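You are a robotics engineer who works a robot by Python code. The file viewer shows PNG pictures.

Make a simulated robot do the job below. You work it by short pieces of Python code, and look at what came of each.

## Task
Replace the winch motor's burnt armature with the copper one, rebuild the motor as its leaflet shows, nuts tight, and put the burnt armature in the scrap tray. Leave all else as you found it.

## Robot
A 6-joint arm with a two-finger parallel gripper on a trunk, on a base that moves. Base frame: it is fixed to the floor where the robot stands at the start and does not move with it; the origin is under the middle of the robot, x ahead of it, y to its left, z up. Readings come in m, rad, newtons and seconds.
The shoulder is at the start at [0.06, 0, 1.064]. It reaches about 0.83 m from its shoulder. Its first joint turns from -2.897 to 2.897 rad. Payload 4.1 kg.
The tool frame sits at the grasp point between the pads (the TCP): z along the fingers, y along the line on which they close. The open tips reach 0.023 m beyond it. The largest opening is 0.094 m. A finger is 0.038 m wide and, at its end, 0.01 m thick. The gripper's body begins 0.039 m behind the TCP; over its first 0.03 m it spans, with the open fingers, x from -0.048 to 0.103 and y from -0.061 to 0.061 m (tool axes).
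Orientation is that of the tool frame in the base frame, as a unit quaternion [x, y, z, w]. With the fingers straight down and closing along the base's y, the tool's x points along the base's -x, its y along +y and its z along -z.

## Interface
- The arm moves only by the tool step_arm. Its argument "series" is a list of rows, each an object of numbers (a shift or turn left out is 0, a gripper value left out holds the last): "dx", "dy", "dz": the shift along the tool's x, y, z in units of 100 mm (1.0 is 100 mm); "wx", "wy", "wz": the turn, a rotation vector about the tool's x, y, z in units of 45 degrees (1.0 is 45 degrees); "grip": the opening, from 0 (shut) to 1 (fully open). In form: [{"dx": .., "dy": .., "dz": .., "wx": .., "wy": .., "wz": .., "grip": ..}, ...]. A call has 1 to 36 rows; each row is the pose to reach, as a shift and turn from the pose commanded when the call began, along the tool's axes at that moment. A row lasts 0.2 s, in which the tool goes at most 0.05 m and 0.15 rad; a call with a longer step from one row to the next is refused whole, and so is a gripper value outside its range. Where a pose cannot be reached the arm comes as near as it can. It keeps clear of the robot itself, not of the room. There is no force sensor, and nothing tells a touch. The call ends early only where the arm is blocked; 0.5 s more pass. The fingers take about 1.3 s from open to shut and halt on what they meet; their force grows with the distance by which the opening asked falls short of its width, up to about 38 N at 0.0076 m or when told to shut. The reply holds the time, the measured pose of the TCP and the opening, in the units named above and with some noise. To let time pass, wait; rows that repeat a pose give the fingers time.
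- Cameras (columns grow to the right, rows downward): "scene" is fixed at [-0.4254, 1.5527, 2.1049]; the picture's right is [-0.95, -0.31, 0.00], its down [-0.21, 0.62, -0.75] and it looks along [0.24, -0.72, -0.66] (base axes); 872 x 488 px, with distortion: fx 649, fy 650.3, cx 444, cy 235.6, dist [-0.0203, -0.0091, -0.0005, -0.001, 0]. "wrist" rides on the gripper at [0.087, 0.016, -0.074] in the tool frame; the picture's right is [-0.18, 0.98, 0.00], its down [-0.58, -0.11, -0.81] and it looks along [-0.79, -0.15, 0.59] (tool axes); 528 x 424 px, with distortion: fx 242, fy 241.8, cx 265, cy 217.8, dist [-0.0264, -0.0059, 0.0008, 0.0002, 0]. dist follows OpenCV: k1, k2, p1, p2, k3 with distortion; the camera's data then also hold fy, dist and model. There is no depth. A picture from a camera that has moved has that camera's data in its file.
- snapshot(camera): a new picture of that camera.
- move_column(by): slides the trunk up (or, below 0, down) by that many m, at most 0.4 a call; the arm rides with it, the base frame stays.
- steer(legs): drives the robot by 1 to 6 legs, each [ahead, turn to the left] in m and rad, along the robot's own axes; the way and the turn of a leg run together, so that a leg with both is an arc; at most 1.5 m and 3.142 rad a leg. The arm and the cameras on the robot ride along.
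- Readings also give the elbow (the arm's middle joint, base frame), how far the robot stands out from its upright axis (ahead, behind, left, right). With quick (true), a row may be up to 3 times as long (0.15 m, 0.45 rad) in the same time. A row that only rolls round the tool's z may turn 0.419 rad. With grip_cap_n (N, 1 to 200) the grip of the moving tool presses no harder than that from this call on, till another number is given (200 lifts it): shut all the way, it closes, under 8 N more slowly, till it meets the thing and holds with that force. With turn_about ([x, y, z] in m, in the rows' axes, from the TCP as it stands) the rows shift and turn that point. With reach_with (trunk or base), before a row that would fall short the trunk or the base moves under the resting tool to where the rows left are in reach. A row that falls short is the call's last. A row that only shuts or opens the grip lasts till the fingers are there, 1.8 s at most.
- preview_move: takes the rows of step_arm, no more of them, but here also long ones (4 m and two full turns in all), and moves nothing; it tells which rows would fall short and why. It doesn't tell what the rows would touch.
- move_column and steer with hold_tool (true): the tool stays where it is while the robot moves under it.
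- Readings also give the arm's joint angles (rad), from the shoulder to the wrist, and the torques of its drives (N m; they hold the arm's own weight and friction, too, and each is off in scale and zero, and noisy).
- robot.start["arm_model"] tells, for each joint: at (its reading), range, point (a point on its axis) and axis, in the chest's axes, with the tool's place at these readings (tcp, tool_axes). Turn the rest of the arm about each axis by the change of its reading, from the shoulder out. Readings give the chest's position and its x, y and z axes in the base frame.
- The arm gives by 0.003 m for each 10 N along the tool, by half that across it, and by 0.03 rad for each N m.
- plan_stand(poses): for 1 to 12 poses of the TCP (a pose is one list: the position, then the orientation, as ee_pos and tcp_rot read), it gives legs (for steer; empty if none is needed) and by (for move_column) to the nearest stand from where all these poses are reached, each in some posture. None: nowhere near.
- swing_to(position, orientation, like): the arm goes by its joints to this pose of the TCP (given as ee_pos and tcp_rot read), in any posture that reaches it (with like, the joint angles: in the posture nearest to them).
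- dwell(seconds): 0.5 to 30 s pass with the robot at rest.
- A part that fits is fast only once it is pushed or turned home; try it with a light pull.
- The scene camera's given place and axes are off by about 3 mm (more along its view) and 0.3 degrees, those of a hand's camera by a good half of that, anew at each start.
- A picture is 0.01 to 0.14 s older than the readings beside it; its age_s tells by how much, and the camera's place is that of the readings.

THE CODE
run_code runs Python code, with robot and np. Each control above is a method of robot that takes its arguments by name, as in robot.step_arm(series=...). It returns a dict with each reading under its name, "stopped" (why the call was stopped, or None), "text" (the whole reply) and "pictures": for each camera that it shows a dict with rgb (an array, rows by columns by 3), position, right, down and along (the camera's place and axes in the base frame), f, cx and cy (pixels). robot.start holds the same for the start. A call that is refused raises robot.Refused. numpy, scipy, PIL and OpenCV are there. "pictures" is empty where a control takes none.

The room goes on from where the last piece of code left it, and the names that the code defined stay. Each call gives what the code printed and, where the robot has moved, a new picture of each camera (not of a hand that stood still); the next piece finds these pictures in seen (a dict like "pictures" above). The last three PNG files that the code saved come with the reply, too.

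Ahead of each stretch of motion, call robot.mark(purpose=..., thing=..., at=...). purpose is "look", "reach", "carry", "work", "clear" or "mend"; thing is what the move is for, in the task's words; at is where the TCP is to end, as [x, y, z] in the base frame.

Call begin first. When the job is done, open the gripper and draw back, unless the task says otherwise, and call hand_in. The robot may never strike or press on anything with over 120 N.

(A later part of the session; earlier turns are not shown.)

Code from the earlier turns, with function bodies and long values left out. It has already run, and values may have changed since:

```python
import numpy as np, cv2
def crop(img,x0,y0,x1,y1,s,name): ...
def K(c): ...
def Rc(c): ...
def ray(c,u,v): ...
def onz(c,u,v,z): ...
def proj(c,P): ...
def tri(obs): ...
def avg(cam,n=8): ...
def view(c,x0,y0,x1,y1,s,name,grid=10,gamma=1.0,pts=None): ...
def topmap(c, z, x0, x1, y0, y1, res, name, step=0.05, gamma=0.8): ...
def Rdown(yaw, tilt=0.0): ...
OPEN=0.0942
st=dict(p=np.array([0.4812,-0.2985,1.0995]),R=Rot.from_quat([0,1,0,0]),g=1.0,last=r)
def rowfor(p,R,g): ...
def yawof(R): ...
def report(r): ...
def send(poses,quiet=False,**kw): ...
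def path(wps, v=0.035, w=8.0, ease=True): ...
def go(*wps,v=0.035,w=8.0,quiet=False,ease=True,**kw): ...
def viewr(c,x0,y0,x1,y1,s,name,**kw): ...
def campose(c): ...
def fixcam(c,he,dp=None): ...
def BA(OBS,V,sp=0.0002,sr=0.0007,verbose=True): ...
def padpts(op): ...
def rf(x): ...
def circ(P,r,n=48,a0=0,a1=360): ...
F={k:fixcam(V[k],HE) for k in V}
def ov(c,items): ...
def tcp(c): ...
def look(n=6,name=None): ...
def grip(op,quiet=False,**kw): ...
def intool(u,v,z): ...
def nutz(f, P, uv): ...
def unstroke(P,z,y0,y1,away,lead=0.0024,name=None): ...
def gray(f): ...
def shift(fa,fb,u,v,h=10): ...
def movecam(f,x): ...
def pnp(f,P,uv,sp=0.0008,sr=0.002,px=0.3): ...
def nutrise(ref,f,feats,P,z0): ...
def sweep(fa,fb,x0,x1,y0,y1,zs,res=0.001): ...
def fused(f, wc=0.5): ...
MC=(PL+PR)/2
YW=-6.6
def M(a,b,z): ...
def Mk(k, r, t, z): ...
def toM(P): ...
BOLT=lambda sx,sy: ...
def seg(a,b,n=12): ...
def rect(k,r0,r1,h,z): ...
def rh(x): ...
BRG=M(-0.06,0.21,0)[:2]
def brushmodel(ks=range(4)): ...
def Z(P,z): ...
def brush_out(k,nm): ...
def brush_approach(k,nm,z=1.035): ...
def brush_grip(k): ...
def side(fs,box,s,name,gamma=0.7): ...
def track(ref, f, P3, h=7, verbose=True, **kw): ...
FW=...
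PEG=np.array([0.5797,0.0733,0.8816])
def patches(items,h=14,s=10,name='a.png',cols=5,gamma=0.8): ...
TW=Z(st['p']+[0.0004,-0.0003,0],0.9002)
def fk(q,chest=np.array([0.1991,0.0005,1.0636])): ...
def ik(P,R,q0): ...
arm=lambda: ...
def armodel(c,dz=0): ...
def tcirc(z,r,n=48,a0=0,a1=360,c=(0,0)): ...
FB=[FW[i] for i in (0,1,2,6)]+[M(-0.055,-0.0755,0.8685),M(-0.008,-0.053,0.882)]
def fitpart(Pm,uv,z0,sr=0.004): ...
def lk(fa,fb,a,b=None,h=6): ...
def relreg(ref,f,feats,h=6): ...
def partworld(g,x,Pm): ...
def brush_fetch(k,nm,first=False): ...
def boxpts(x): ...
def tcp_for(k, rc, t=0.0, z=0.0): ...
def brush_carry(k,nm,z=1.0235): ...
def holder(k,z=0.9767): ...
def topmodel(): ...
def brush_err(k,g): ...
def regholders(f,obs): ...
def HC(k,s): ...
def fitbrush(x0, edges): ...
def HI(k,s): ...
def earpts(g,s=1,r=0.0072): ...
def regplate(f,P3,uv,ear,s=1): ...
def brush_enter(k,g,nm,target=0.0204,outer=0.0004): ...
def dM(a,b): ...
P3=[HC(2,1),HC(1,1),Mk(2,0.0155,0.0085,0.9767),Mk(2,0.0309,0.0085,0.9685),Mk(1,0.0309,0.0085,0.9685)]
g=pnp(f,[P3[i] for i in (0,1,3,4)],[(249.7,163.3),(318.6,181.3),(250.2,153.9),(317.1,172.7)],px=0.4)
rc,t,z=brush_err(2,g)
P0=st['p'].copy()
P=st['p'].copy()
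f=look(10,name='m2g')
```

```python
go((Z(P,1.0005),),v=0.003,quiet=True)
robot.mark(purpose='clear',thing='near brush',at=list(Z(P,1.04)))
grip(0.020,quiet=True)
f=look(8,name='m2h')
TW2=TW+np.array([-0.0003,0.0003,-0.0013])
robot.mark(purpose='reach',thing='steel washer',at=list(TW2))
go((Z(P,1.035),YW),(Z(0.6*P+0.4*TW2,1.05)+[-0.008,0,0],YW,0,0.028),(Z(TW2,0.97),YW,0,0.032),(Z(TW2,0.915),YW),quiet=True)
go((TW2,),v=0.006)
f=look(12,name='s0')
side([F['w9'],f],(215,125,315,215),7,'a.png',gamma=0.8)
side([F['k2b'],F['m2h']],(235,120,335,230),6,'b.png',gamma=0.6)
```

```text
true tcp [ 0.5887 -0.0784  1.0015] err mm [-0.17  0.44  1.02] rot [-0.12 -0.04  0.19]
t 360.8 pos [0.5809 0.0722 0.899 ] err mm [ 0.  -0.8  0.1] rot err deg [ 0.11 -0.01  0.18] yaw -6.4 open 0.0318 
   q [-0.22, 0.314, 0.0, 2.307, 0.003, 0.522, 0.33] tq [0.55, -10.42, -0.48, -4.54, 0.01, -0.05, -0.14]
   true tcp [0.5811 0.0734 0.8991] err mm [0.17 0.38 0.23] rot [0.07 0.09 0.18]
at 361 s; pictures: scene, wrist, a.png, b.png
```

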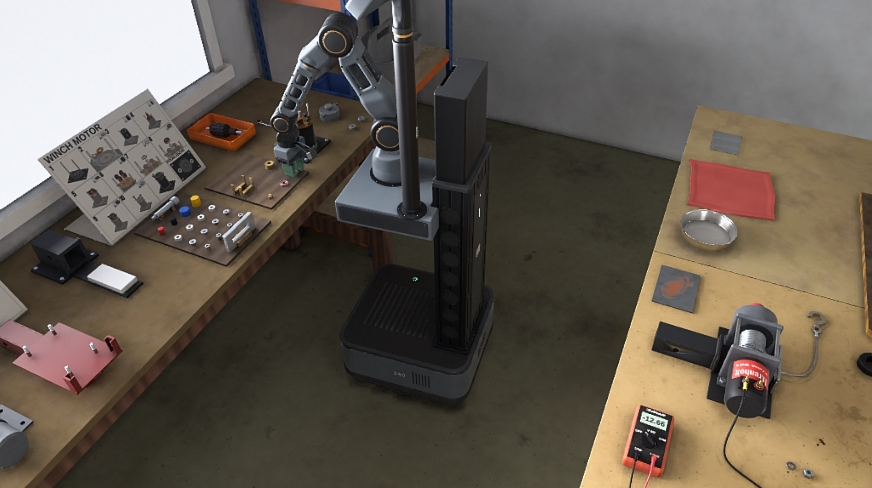

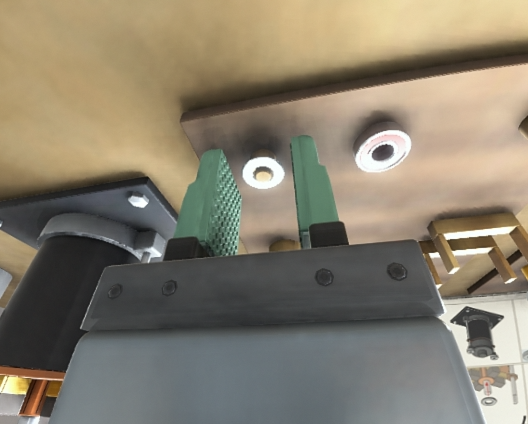

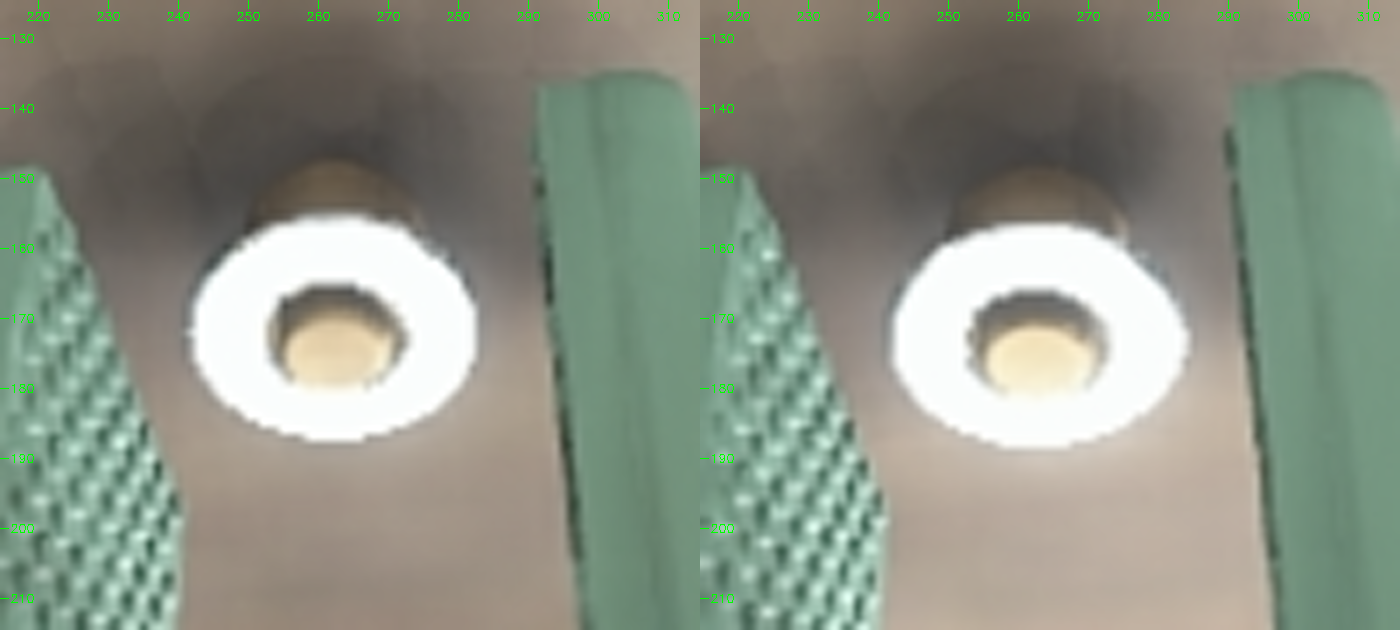

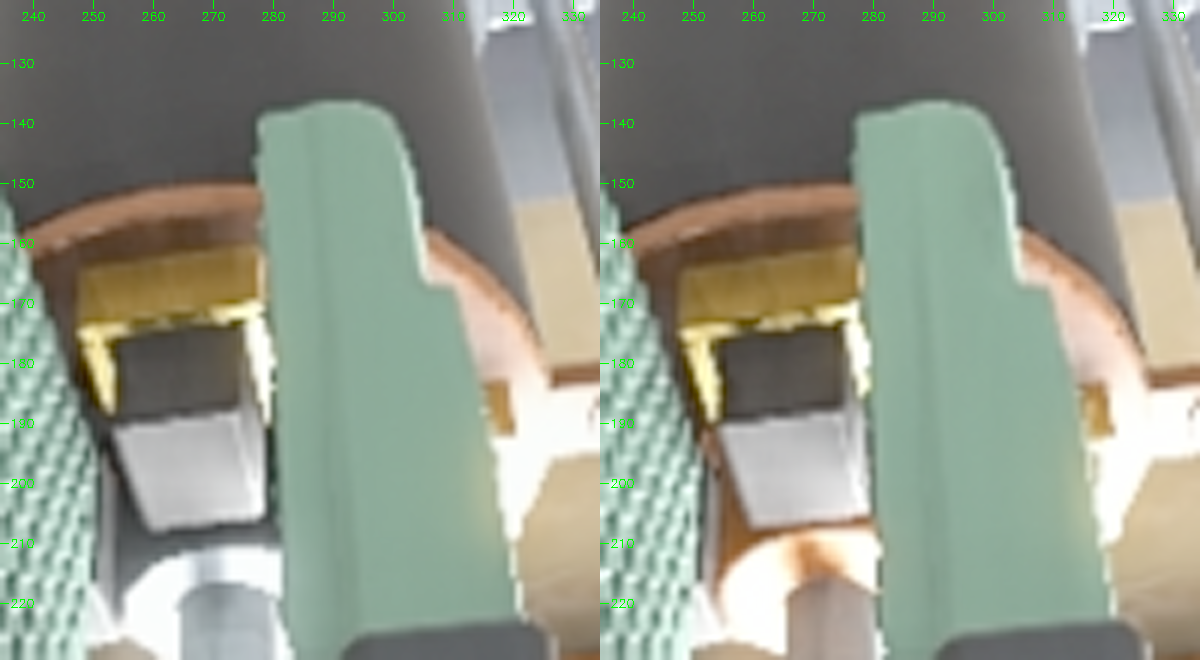

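```python
TW2=TW2+[0,0,-0.0006]
send([(TW2,st['R'],0.027/OPEN)],quiet=True)
r=grip(0,grip_cap_n=16)
f=look(8,name='s1')
robot.mark(purpose='carry',thing='steel washer',at=list(Z(MC,1.0095)))
assert 0.018<r['opening']<0.024
HW=Z(MC,1.0345)
go((Z(TW2,0.93),),(Z(TW2,1.02),),(Z(0.5*TW2+0.5*HW,1.066),),(Z(HW,1.06),),(Z(HW,1.05),),quiet=True)
go((HW,),v=0.007)
f=look(12,name='s2'); F['s2']=f=fused(f)
side([F['s1'],f],(225,125,305,205),9,'a.png',gamma=1.3)
```

```text
t 363.0 pos [0.5808 0.0725 0.8986] err mm [-0.1 -0.5  0.3] rot err deg [ 0.11 -0.01  0.18] yaw -6.4 open 0.0211 
   q [-0.222, 0.316, 0.0, 2.307, 0.003, 0.522, 0.332] tq [0.02, -9.92, -0.46, -4.88, -0.04, -0.04, -0.11]
   true tcp [0.581  0.0736 0.8988] err mm [0.07 0.57 0.53] rot [0.04 0.1  0.2 ]
t 366.5 pos [ 0.6225 -0.0829  1.0351] err mm [-0.1 -0.3  0.6] rot err deg [ 0.11 -0.01  0.18] yaw -6.4 open 0.0211 
   q [0.227, 0.12, 0.0, 2.042, 0.002, 0.981, -0.113] tq [0.2, -10.09, -0.56, -6.6, 0.0, -0.04, -0.17]
   true tcp [ 0.6221 -0.0825  1.0355] err mm [-0.51  0.11  0.95] rot [-0.04  0.04  0.13]
at 367 s; pictures: scene, wrist, a.png
```

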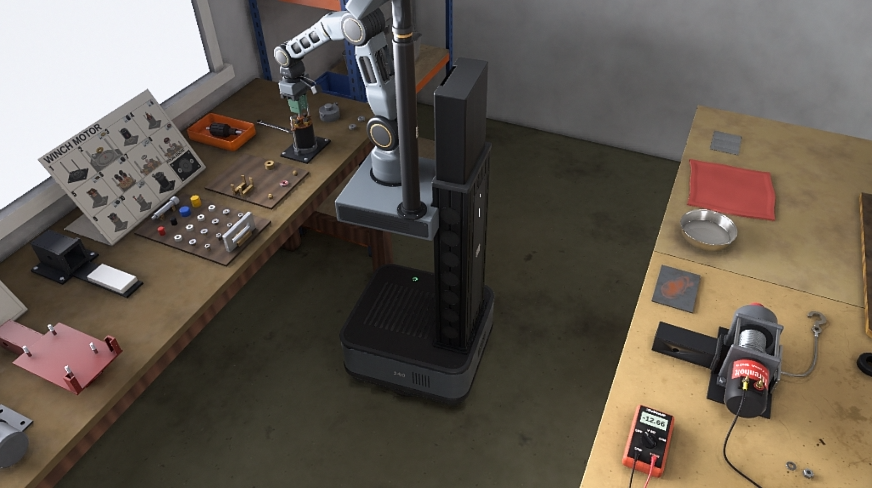

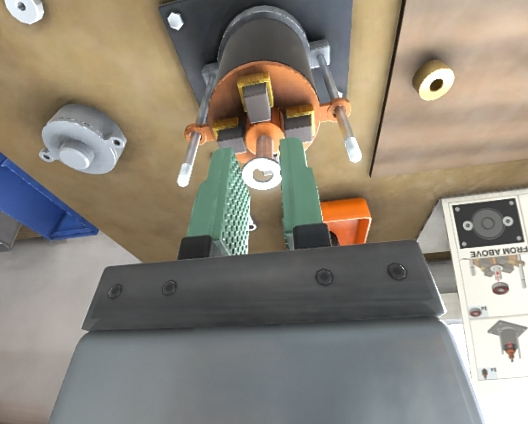

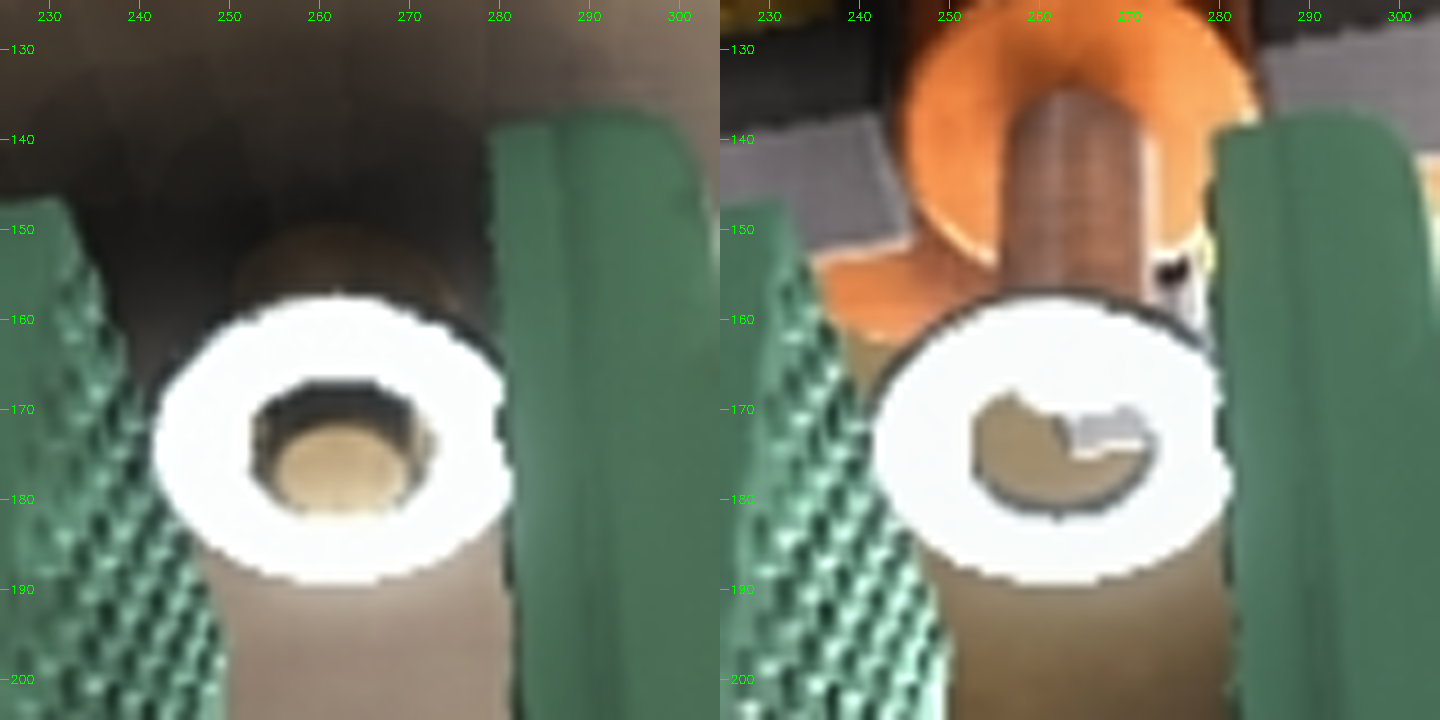

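```python
print(np.array(FW).round(4)); print(np.array(FB).round(4))
print('washer now',intool(262.6,174.4,0.019)*1000,' w4',intool(262.6,173,0.0204)*1000)
g=track(F['w0'],f,FW)
g4=track(F['w0'],F['w4'],FW); g5=track(F['w0'],F['w5'],FW)
def shaftmodel(a=0,b=0): return np.concatenate([circ(M(a,b,0.9865),0.012,48),circ(M(a,b,0.9865),0.005,24),circ(M(a,b,1.0078),0.005,24)])
view(g,235,115,295,190,14,'a.png',gamma=1.0,pts=proj(g,shaftmodel()))
view(g5,235,135,295,210,14,'b.png',gamma=1.0,pts=proj(g5,shaftmodel()))
```

```text
[[ 0.5715 -0.1416  0.8718]
 [ 0.628  -0.0359  1.0115]
 [ 0.6172 -0.1293  1.0115]
 [ 0.6226 -0.0826  1.0083]
 [ 0.5912 -0.0873  0.9767]
 [ 0.5931 -0.0709  0.9767]
 [ 0.6208 -0.0291  0.882 ]
 [ 0.6287 -0.03    0.9685]
 [ 0.6165 -0.1353  0.9685]]
[[ 0.5715 -0.1416  0.8718]
 [ 0.628  -0.0359  1.0115]
 [ 0.6172 -0.1293  1.0115]
 [ 0.6208 -0.0291  0.882 ]
 [ 0.5593 -0.1513  0.8685]
 [ 0.6086 -0.1344  0.882 ]]
washer now [ 0.8261 -0.076  19.    ]  w4 [ 0.5099 -0.1446 20.4   ]
   reg tcp(M) mm [   0.44   -0.35 1035.2 ] cmd [   0.     0.  1034.5] rot [-0.11  0.03 -0.08] res [ 0.2  1.   0.7 15.5  0.7  0.9  0.3  0.1  1.8]
   reg tcp(M) mm [   0.85    0.43 1008.41] cmd [   0.     0.  1034.5] rot [-0.18  0.04  0.04] res [0.2 0.3 0.2 0.1 0.  0.2 0.  0.3 0.3]
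   reg tcp(M) mm [   0.82   -0.02 1014.63] cmd [   0.     0.  1034.5] rot [-0.19  0.01  0.06] res [0.2 0.1 0.1 0.4 0.2 0.1 0.1 0.1 0.2]
at 367 s; pictures: a.png, b.png
```

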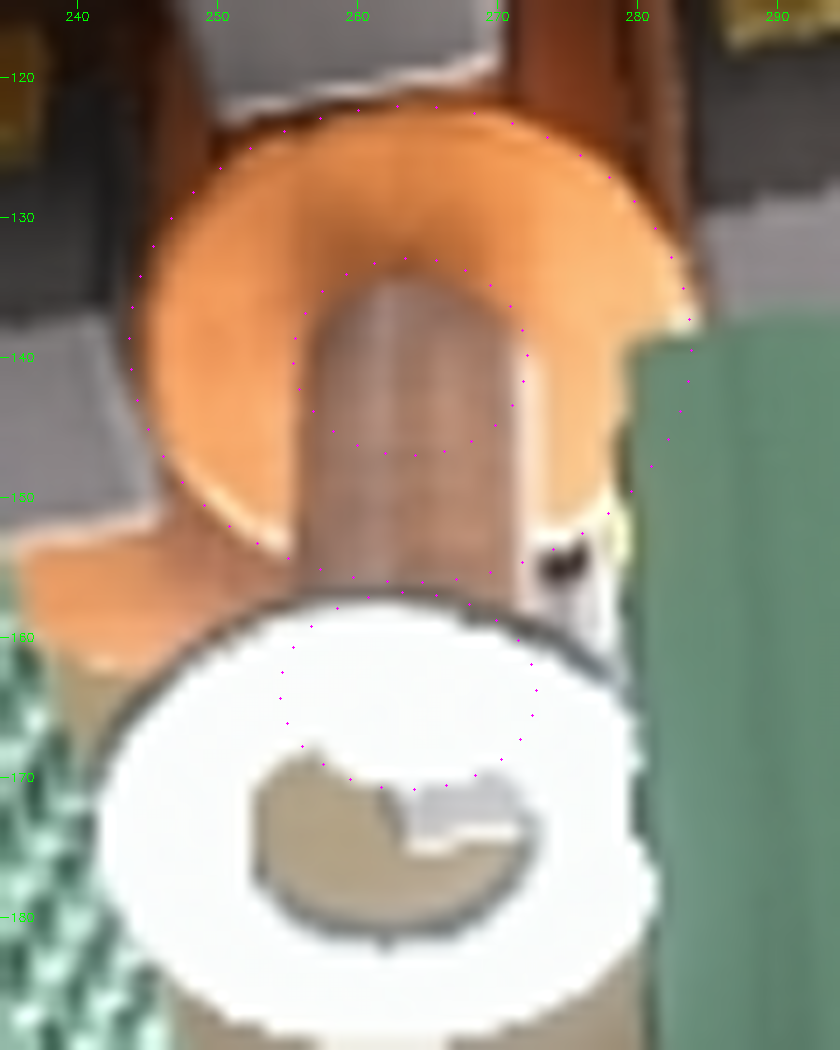

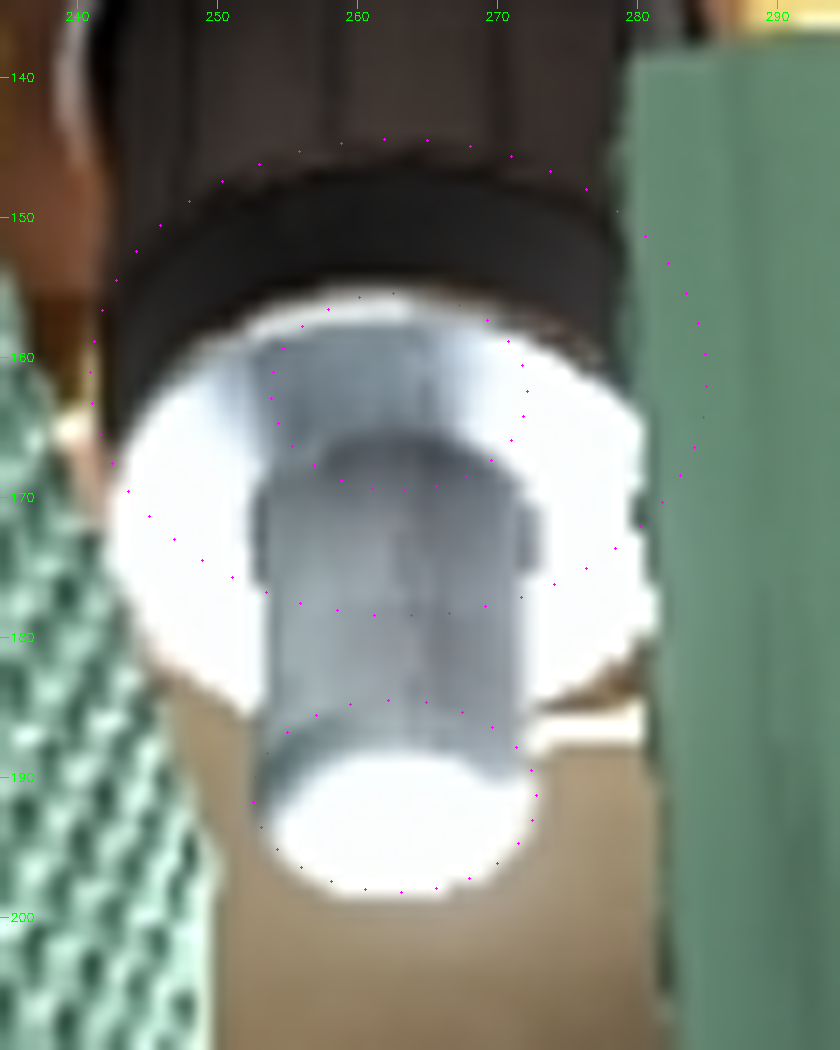

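```python
P=st['p']+dM(0.3,0.72)
go((Z(P,1.0325),),(Z(P,1.0296),),v=0.002)
f=look(12,name='s3'); F['s3']=f=fused(f)
FW2=[FW[i] for i in (0,1,2,6,7)]+[FB[4],FB[5]]
g=track(F['w0'],f,FW2)
view(g,235,120,295,195,14,'a.png',gamma=1.5,pts=proj(g,shaftmodel(-0.0001,0.00035)))
```

```text
t 367.5 pos [ 0.6239 -0.0821  1.0312] err mm [ 0.9 -0.2  1.6] rot err deg [ 0.11 -0.01  0.18] yaw -6.4 open 0.0211 
   q [0.222, 0.129, 0.0, 2.047, 0.002, 0.967, -0.108] tq [0.05, -9.42, -0.46, -6.57, -0.01, -0.09, -0.12]
   true tcp [ 0.6228 -0.0828  1.0309] err mm [-0.21 -0.81  1.25] rot [0.01 0.03 0.06]
   reg tcp(M) mm [   1.51    0.62 1030.15] cmd [   0.3     0.72 1029.6 ] rot [ 0.02  0.12 -0.11] res [0.  0.1 0.4 0.4 0.2 0.5 0.5]
at 368 s; pictures: scene, wrist, a.png
```

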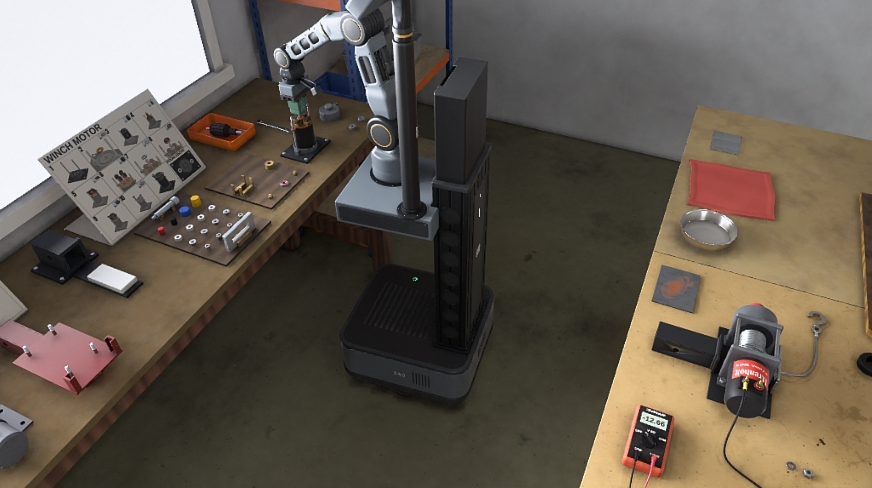

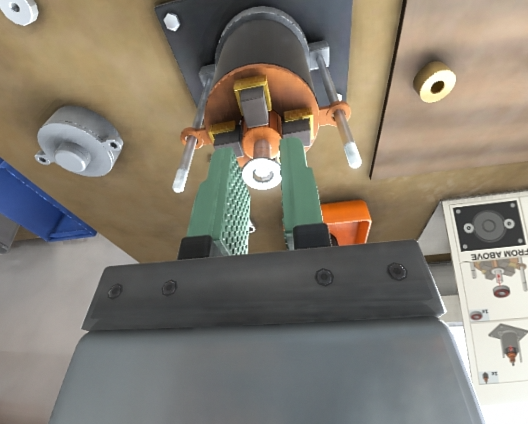

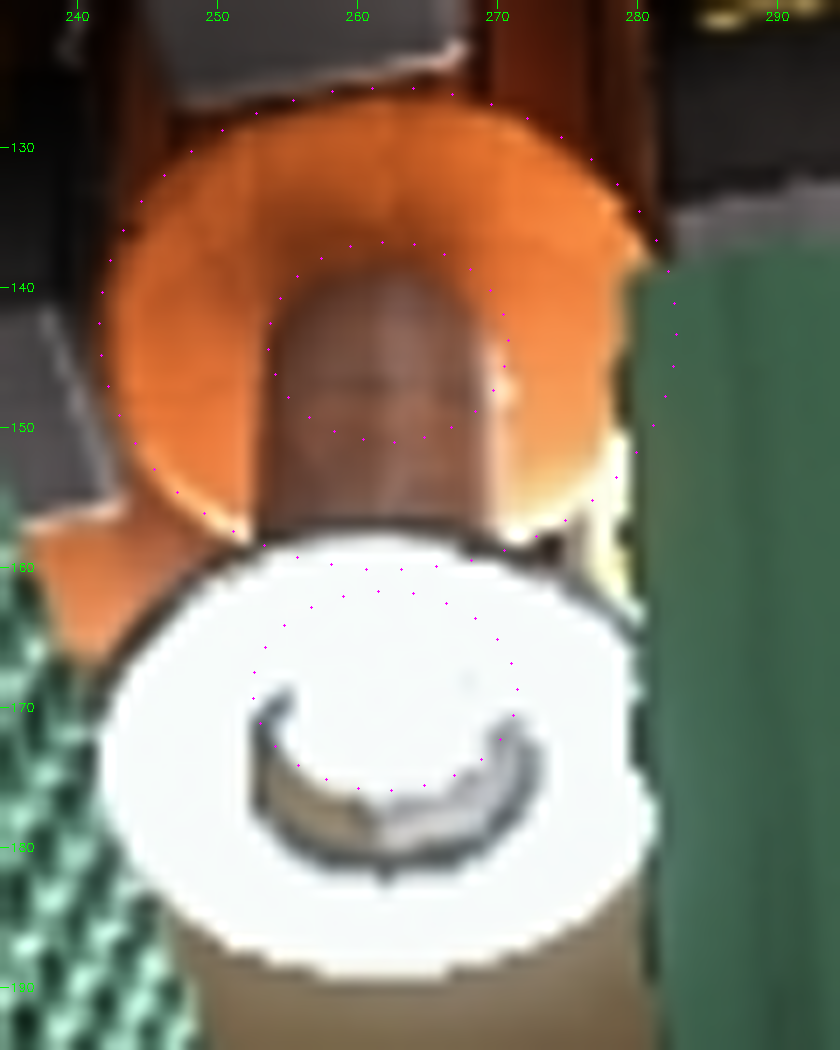

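```python
P=st['p']+dM(-0.35,-0.15)
go((Z(P,1.0285),),(Z(P,1.0245),),v=0.002)
f=look(12,name='s4'); F['s4']=f=fused(f)
g=track(F['w0'],f,FW2)
view(g,235,125,295,200,14,'a.png',gamma=1.5,pts=proj(g,shaftmodel(0.0001,0.0003)))
```

```text
t 368.6 pos [ 0.6227 -0.0812  1.0246] err mm [0.  0.9 0.1] rot err deg [0.   0.   0.18] yaw -6.4 open 0.0211 
   q [0.223, 0.136, 0.0, 2.058, 0.0, 0.951, -0.11] tq [0.88, -9.39, -0.52, -6.49, 0.1, -0.02, -0.22]
   true tcp [ 0.6222 -0.0822  1.0256] err mm [-0.43 -0.14  1.07] rot [0.02 0.02 0.1 ]
   reg tcp(M) mm [   0.76    0.48 1025.07] cmd [  -0.05    0.57 1024.5 ] rot [0.06 0.16 0.01] res [0.1 0.2 0.4 0.2 0.5 0.4 0.4]
at 369 s; pictures: scene, wrist, a.png
```

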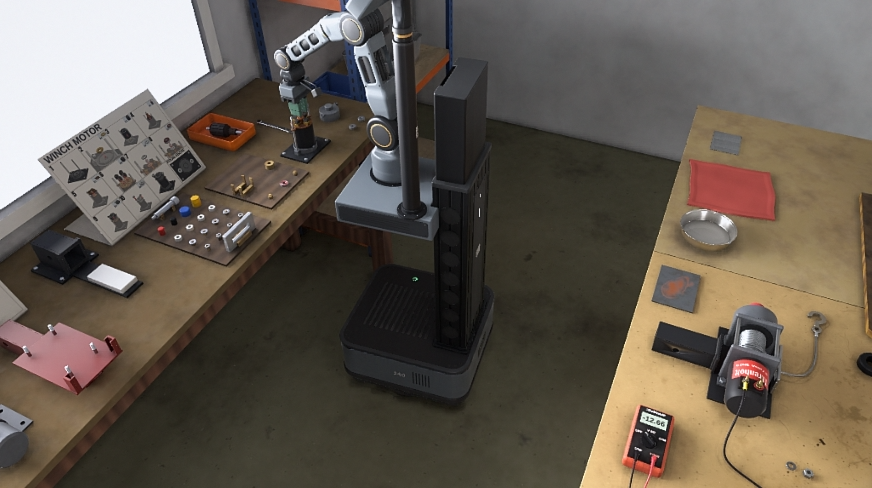

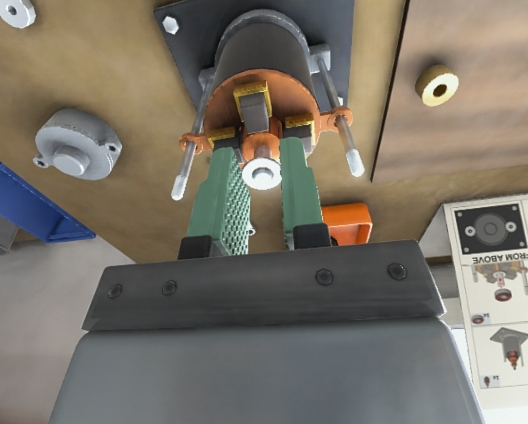

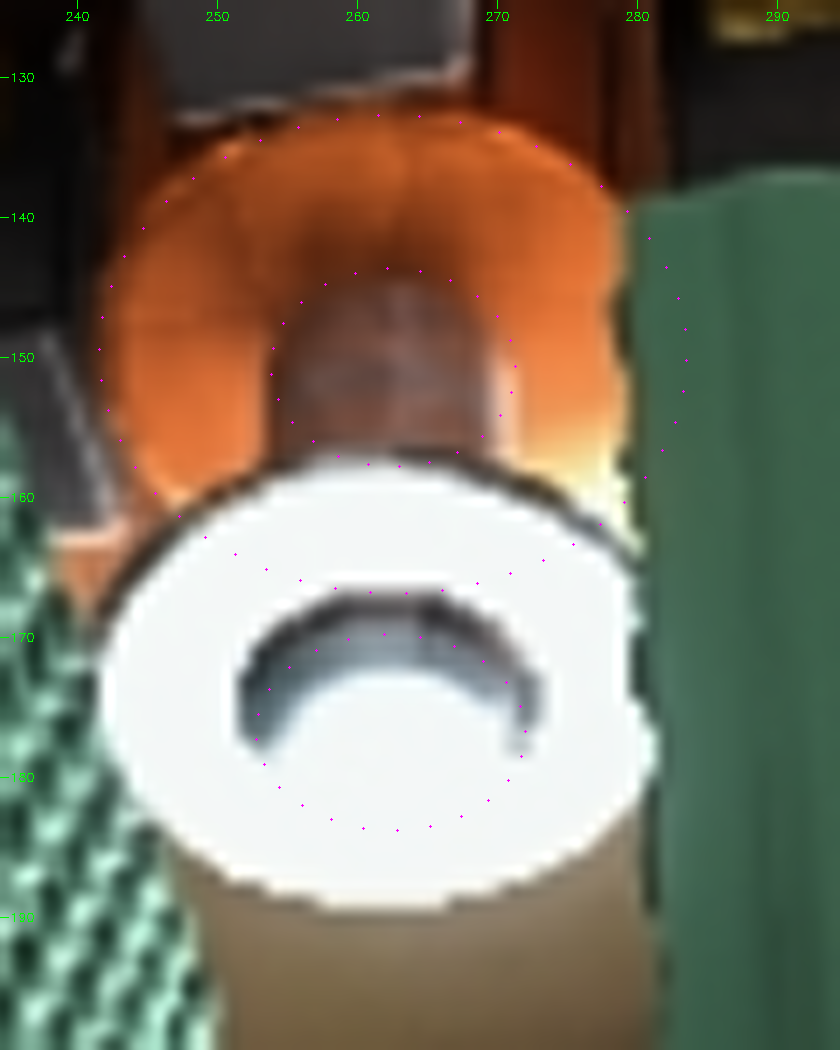

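```python
go((Z(P,1.009),),v=0.004)
f=look(8,name='s5')
robot.mark(purpose='clear',thing='steel washer',at=list(Z(P,1.05)))
grip(0.030,grip_cap_n=200)
f=look(12,name='s6'); F['s6']=f=fused(f)
g=track(F['w0'],f,FW2)
side([F['w4'],F['s5'],f],(230,125,300,215),8,'a.png',gamma=1.2)
side([F['b1'],F['b2'],F['b8']],(205,120,325,240),4.6,'b.png',gamma=1.0)
print([(k,F[k]['tcp'],round(yawof(F[k]['R']),1)) for k in ['b0','b1','b2','b3','b4','b5','b6','b7','b8']],BRG)
```

```text
t 369.8 pos [ 0.6227 -0.0825  1.0101] err mm [ 0.  -0.4  1.1] rot err deg [ 0.11 -0.01  0.18] yaw -6.4 open 0.0211 
   q [0.223, 0.162, 0.0, 2.075, 0.002, 0.904, -0.11] tq [0.29, -9.76, -0.45, -6.21, 0.06, 0.04, -0.16]
   true tcp [ 0.6228 -0.0827  1.0097] err mm [ 0.17 -0.68  0.7 ] rot [-0.01  0.01  0.03]
t 370.6 pos [ 0.6225 -0.0824  1.01  ] err mm [-0.2 -0.3  1. ] rot err deg [0.   0.   0.18] yaw -6.4 open 0.0302 
   q [0.223, 0.162, 0.0, 2.075, 0.0, 0.904, -0.11] tq [0.35, -9.76, -0.45, -6.52, 0.03, 0.0, -0.15]
   true tcp [ 0.6227 -0.0826  1.0096] err mm [ 0.05 -0.57  0.57] rot [-0.01  0.02  0.04]
   reg tcp(M) mm [   1.05    0.5  1009.14] cmd [  -0.05    0.57 1009.  ] rot [-0.02  0.08 -0.02] res [0.1 0.4 0.3 0.3 0.4 0.2 0.1]
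[('b0', array([ 0.6219, -0.083 ,  1.0601]), np.float64(-51.5)), ('b1', array([ 0.623 , -0.0838,  1.0101]), np.float64(-51.7)), ('b2', array([ 0.623 , -0.0838,  1.0099]), np.float64(-51.7)), ('b3', array([ 0.6226, -0.0827,  1.0178]), np.float64(-51.6)), ('b4', array([ 0.6225, -0.0823,  1.0588]), np.float64(-51.5)), ('b5', array([0.5877, 0.1332, 0.9049]), np.float64(-6.5)), ('b6', array([0.5866, 0.1321, 0.8923]), np.float64(-6.6)), ('b7', array([0.5868, 0.1321, 0.8923]), np.float64(-6.6)), ('b8', array([0.5876, 0.1327, 0.8908]), np.float64(-6.6))] [0.5872 0.1329]
at 371 s; pictures: scene, wrist, a.png, b.png
```

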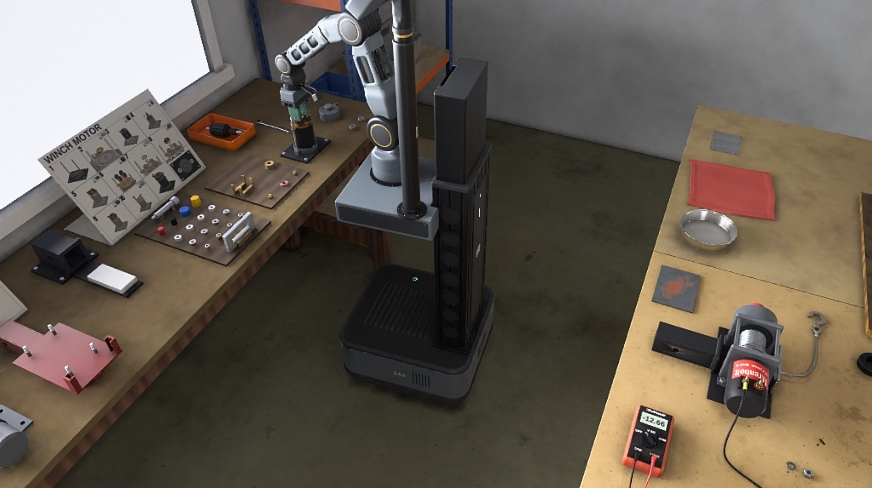

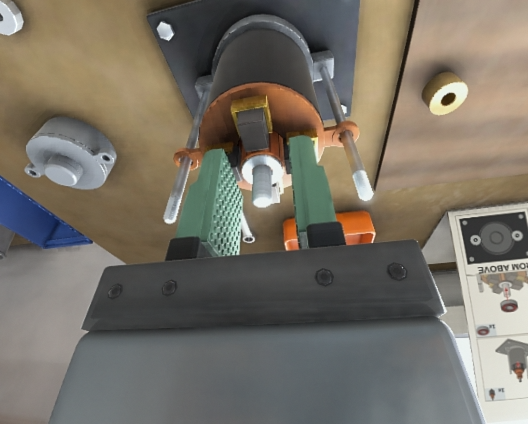

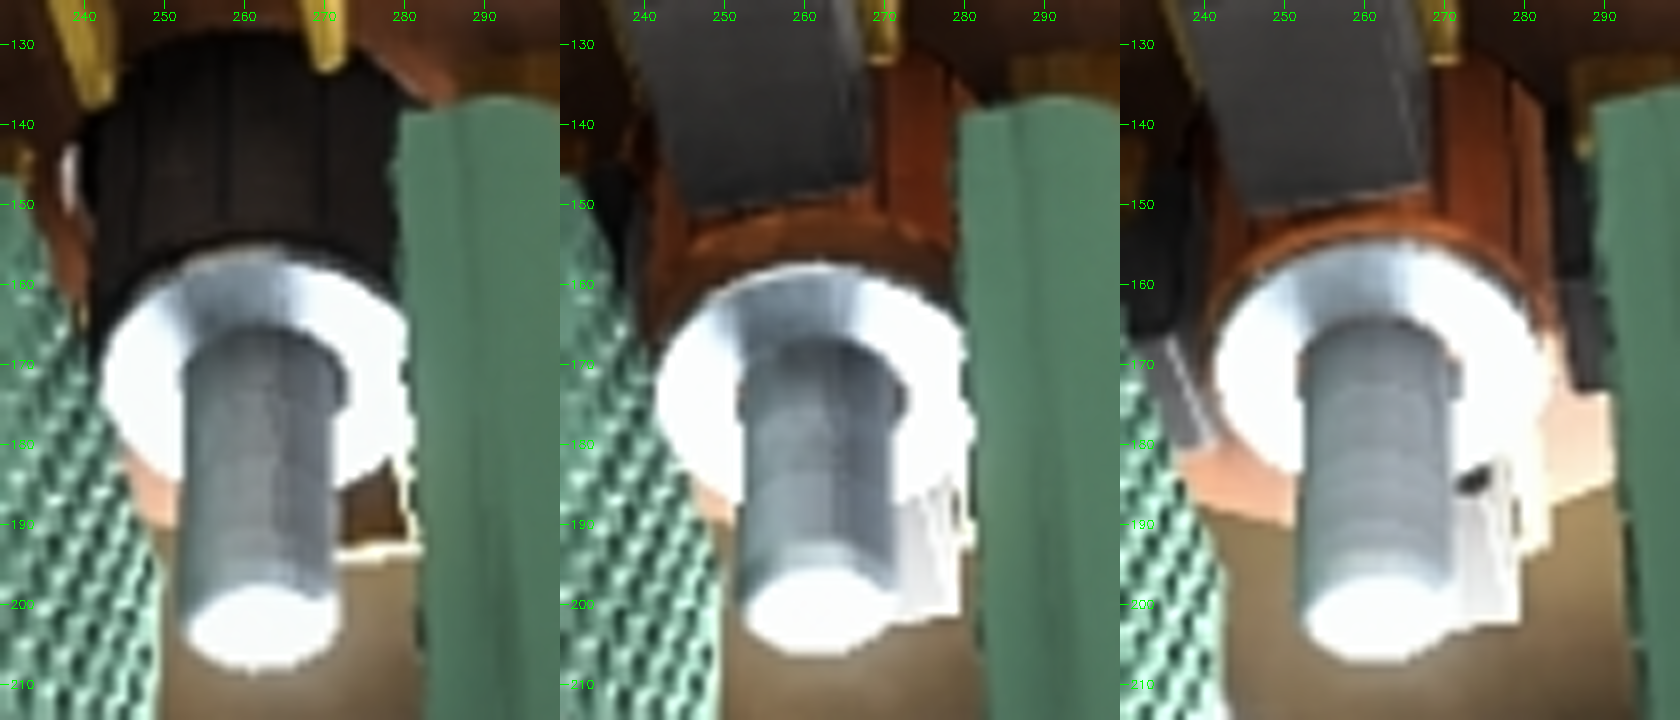

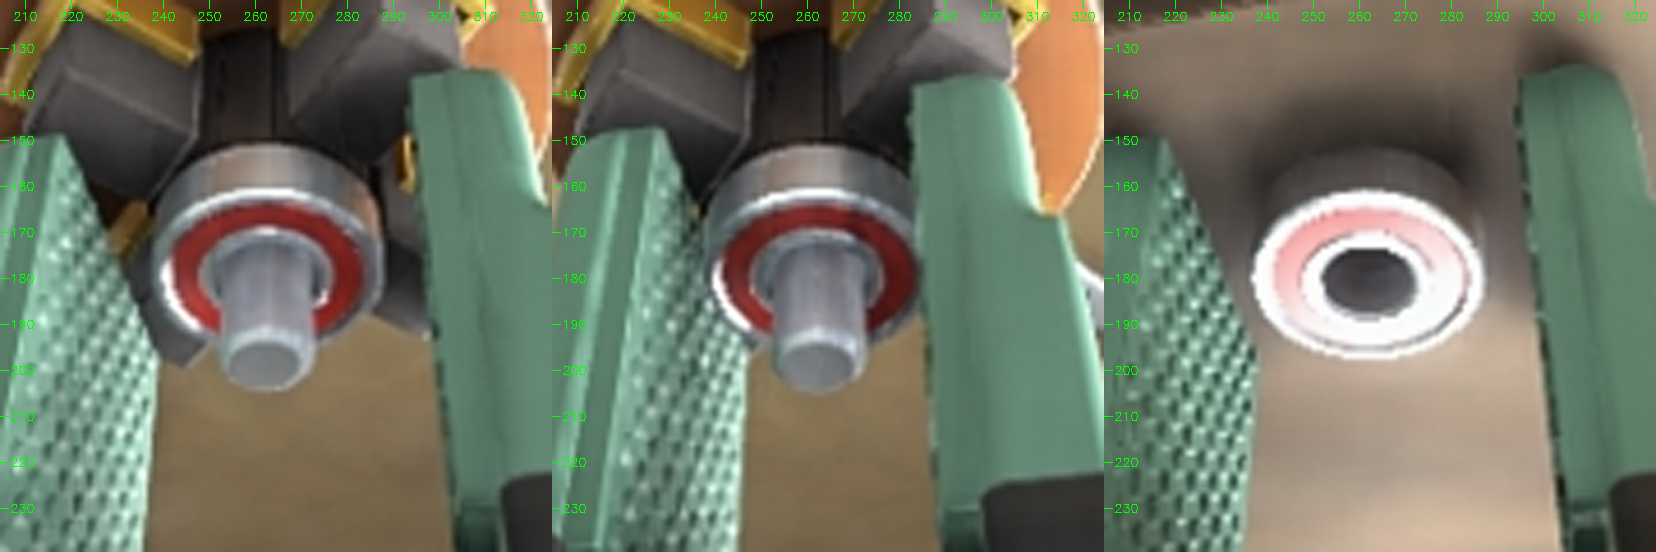

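```python
P=st['p'].copy(); TB=Z(BRG,0.8915)
robot.mark(purpose='reach',thing='bearing',at=list(TB))
go((Z(P,1.04),),(Z(0.65*P+0.35*TB,1.058),YW,0,0.035),(Z(TB,0.98),),(Z(TB,0.912),),quiet=True)
go((TB,),v=0.007)
f=look(12,name='g0')
side([F['b8'],f],(215,125,315,215),7,'a.png',gamma=1.0)
```

```text
t 374.5 pos [0.587  0.1328 0.8919] err mm [-0.2 -0.1  0.4] rot err deg [-0.01 -0.11  0.18] yaw -6.4 open 0.0351 
   q [-0.382, 0.384, 0.0, 2.222, 0.0, 0.534, 0.497] tq [0.2, -11.47, -0.47, -4.47, 0.05, -0.13, -0.16]
   true tcp [0.5876 0.1326 0.8918] err mm [ 0.46 -0.3   0.32] rot [-0.06 -0.06  0.08]
at 375 s; pictures: scene, wrist, a.png
```

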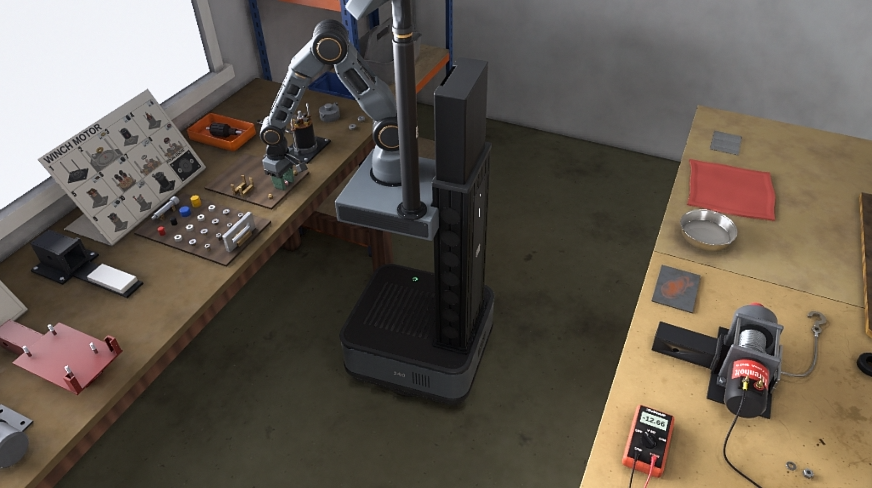

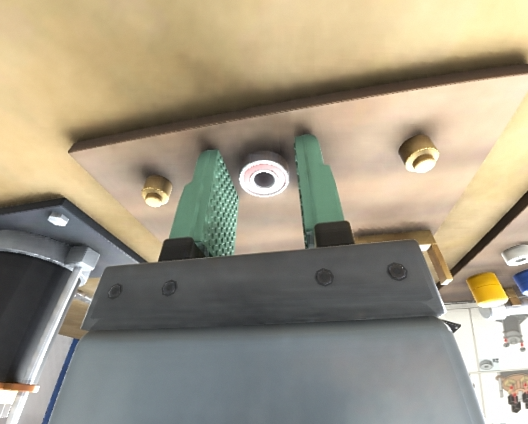

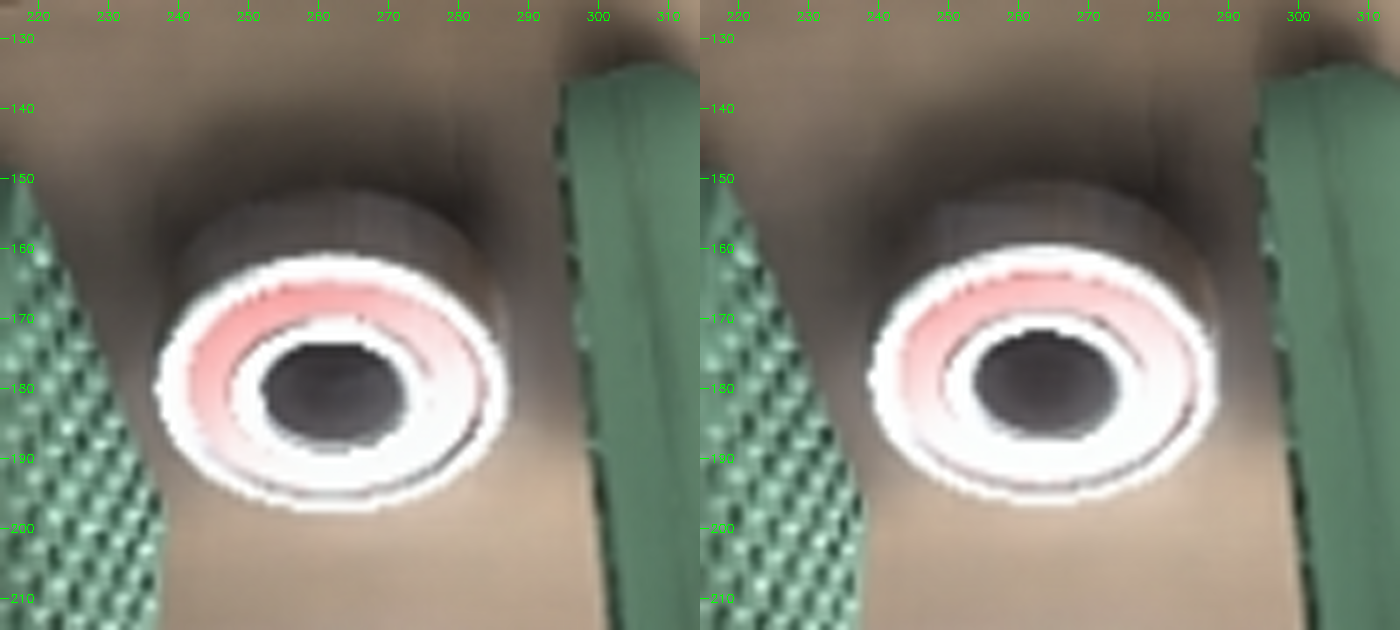

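```python
r=grip(0)
f=look(8,name='g1')
assert 0.023<r['opening']<0.028
HB=Z(M(0.0,0.0005,0),1.0338)
robot.mark(purpose='carry',thing='bearing',at=list(Z(HB,1.0118)))
go((Z(TB,0.93),),(Z(TB,1.02),),(Z(0.5*TB+0.5*HB,1.068),),(Z(HB,1.064),),(Z(HB,1.05),),quiet=True)
go((HB,),v=0.007)
f=look(12,name='g2'); F['g2']=f=fused(f)
g=track(F['w0'],f,FW2)
view(g,232,125,297,200,14,'a.png',gamma=1.2,pts=proj(g,shaftmodel(0.0001,0.0003)))
side([F['b2'],F['g1'],f],(230,135,300,205),8,'b.png',gamma=1.2)
```

```text
t 375.3 pos [0.5869 0.1329 0.8919] err mm [-0.3  0.   0.4] rot err deg [-0.01 -0.11  0.18] yaw -6.4 open 0.0247 
   q [-0.382, 0.384, 0.0, 2.222, 0.0, 0.534, 0.497] tq [0.39, -11.24, -0.53, -4.75, 0.06, -0.02, -0.16]
   true tcp [0.5876 0.1326 0.8917] err mm [ 0.38 -0.29  0.24] rot [-0.06 -0.08  0.09]
t 379.2 pos [ 0.6229 -0.0825  1.0325] err mm [ 0.2 -0.4 -1.3] rot err deg [-0.01 -0.11  0.18] yaw -6.4 open 0.0247 
   q [0.225, 0.122, 0.0, 2.046, 0.0, 0.976, -0.11] tq [0.61, -10.0, -0.51, -6.61, 0.01, -0.08, -0.2]
   true tcp [ 0.6229 -0.0833  1.0347] err mm [ 0.17 -1.13  0.88] rot [-0.1  -0.09  0.08]
   reg tcp(M) mm [   1.35   -0.13 1033.85] cmd [   0.     0.5 1033.8] rot [-0.05  0.05 -0.12] res [0.2 0.1 0.2 0.1 0.  0.3 0.3]
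at 379 s; pictures: scene, wrist, a.png, b.png
```

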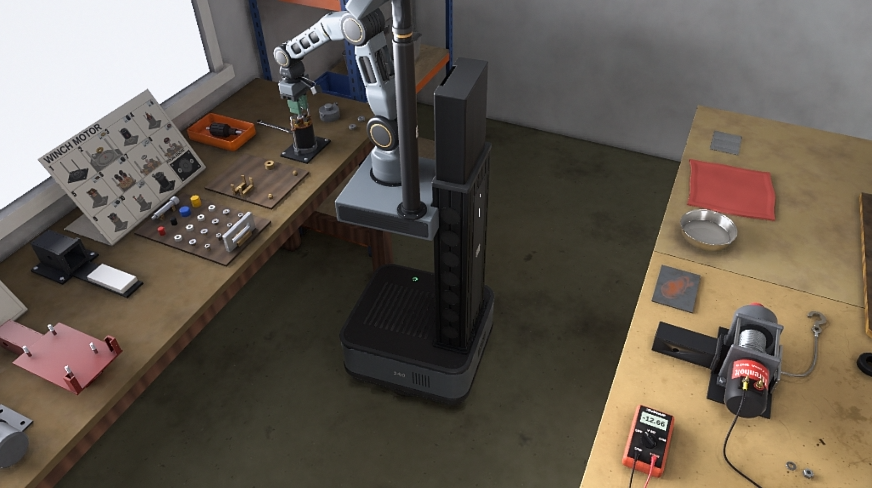

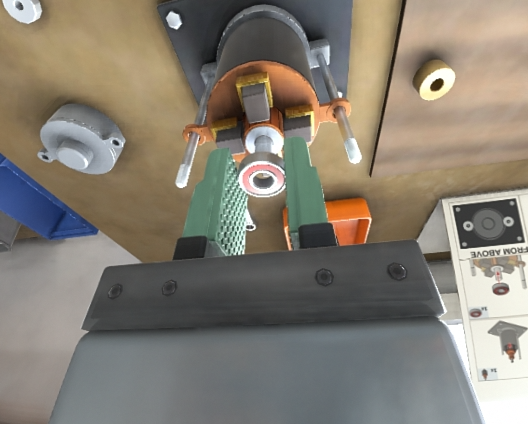

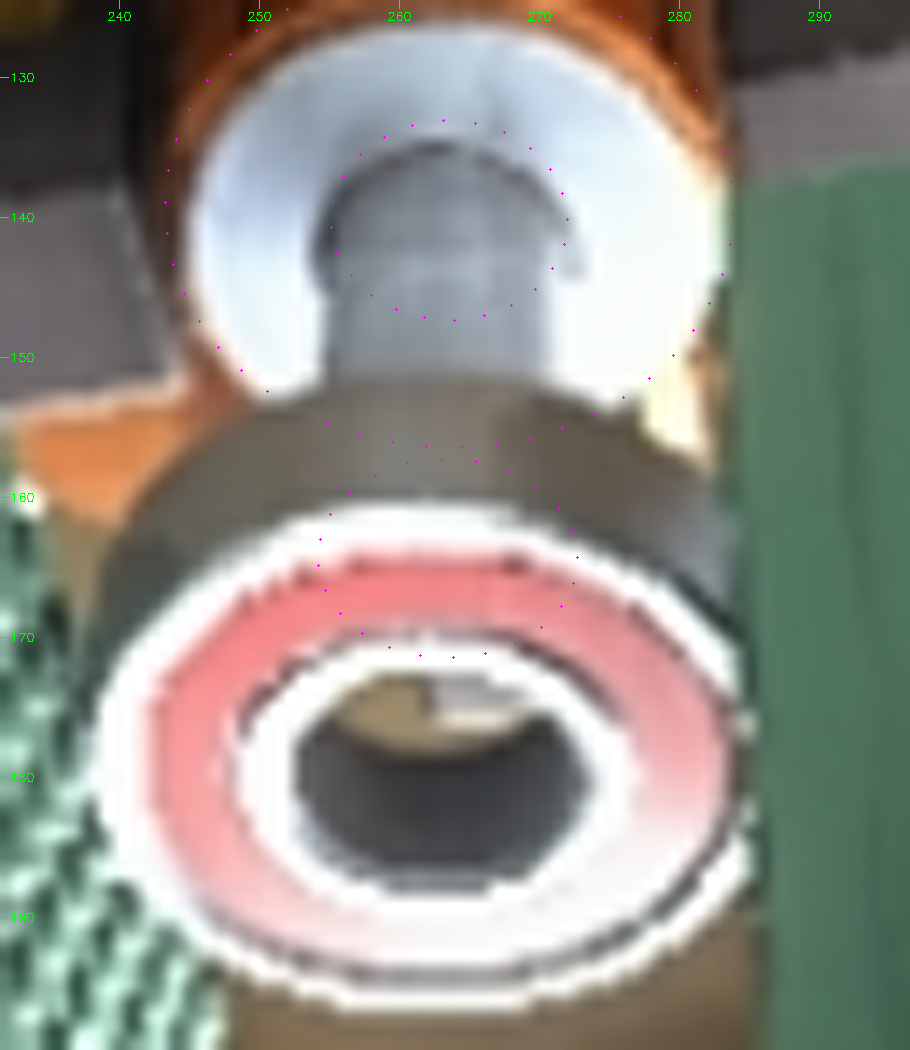

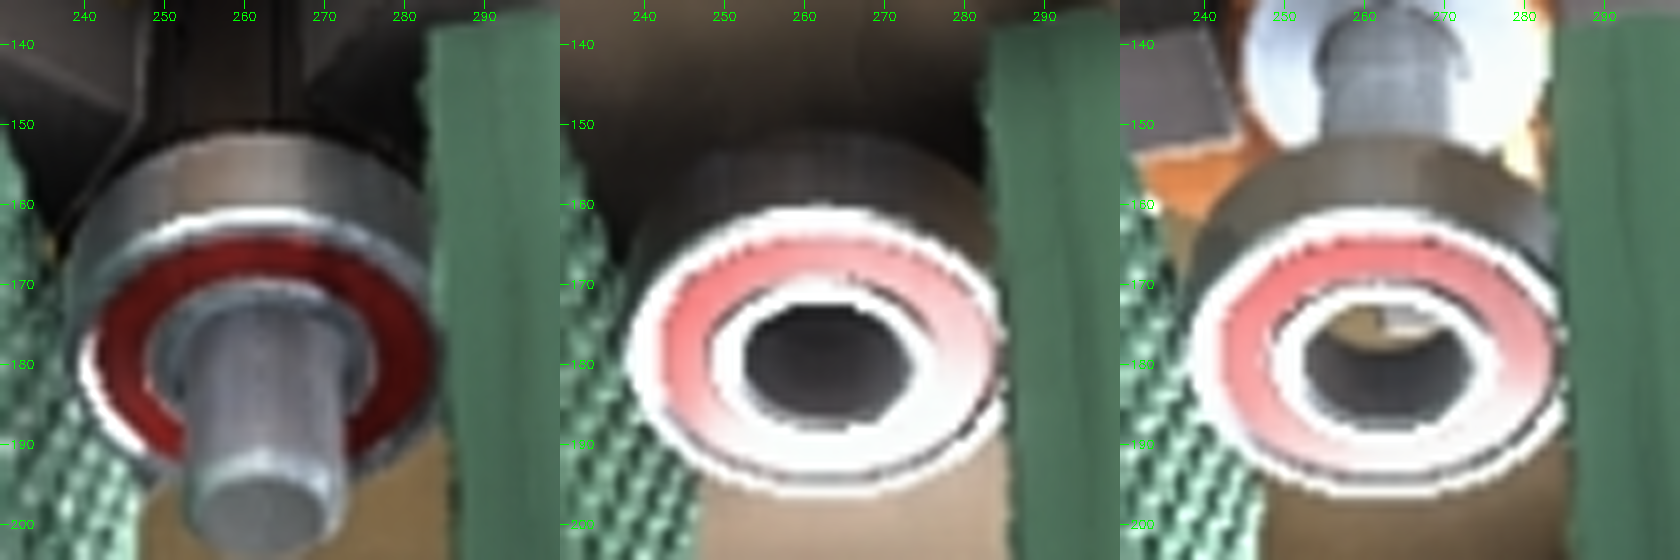

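```python
print('near outer foot',intool(262,151.0,0.0237)*1000,'bore far foot',intool(262.5,178.6,0.0237)*1000)
for zt in (0.0157,0.0167): print(zt,'centre',intool(262.9,180.3,zt)*1000,'near',intool(262,160.3,zt)*1000,'far',intool(262.9,196.6,zt)*1000,'bore L/R',intool(252.3,180,zt)*1000,intool(273.6,180.3,zt)*1000)
c=intool(262.9,180.3,0.0160); c[2]=0.0237
print('bore foot in M',toM(g['tcp']+g['R'].apply(c))*1000)
print('washer centre',toM(onz(g,264.0,140.6,0.9881))*1000,'shaft',toM(onz(g,263.4,150,0.9975))*1000)
```

```text
near outer foot [12.0909  1.8105 23.7   ] bore far foot [-6.6964 -1.6329 23.7   ]
0.0157 centre [-0.2211 -0.1077 15.7   ] near [12.9208  2.0248 15.7   ] far [-12.7904  -2.5649  15.7   ] bore L/R [ 1.0202 -5.4651 15.7   ] [-1.2567  5.3509 15.7   ]
0.0167 centre [-1.1995 -0.3028 16.7   ] near [12.0885  1.8534 16.7   ] far [-13.9085  -2.7873  16.7   ] bore L/R [ 0.0557 -5.7197 16.7   ] [-2.2466  5.2165 16.7   ]
bore foot in M [   1.8424   -0.3184 1010.1505]
washer centre [ -0.896    0.7357 988.1   ] shaft [ -1.5252   0.5369 997.5   ]
at 379 s; pictures: none, as the robot has not moved
```

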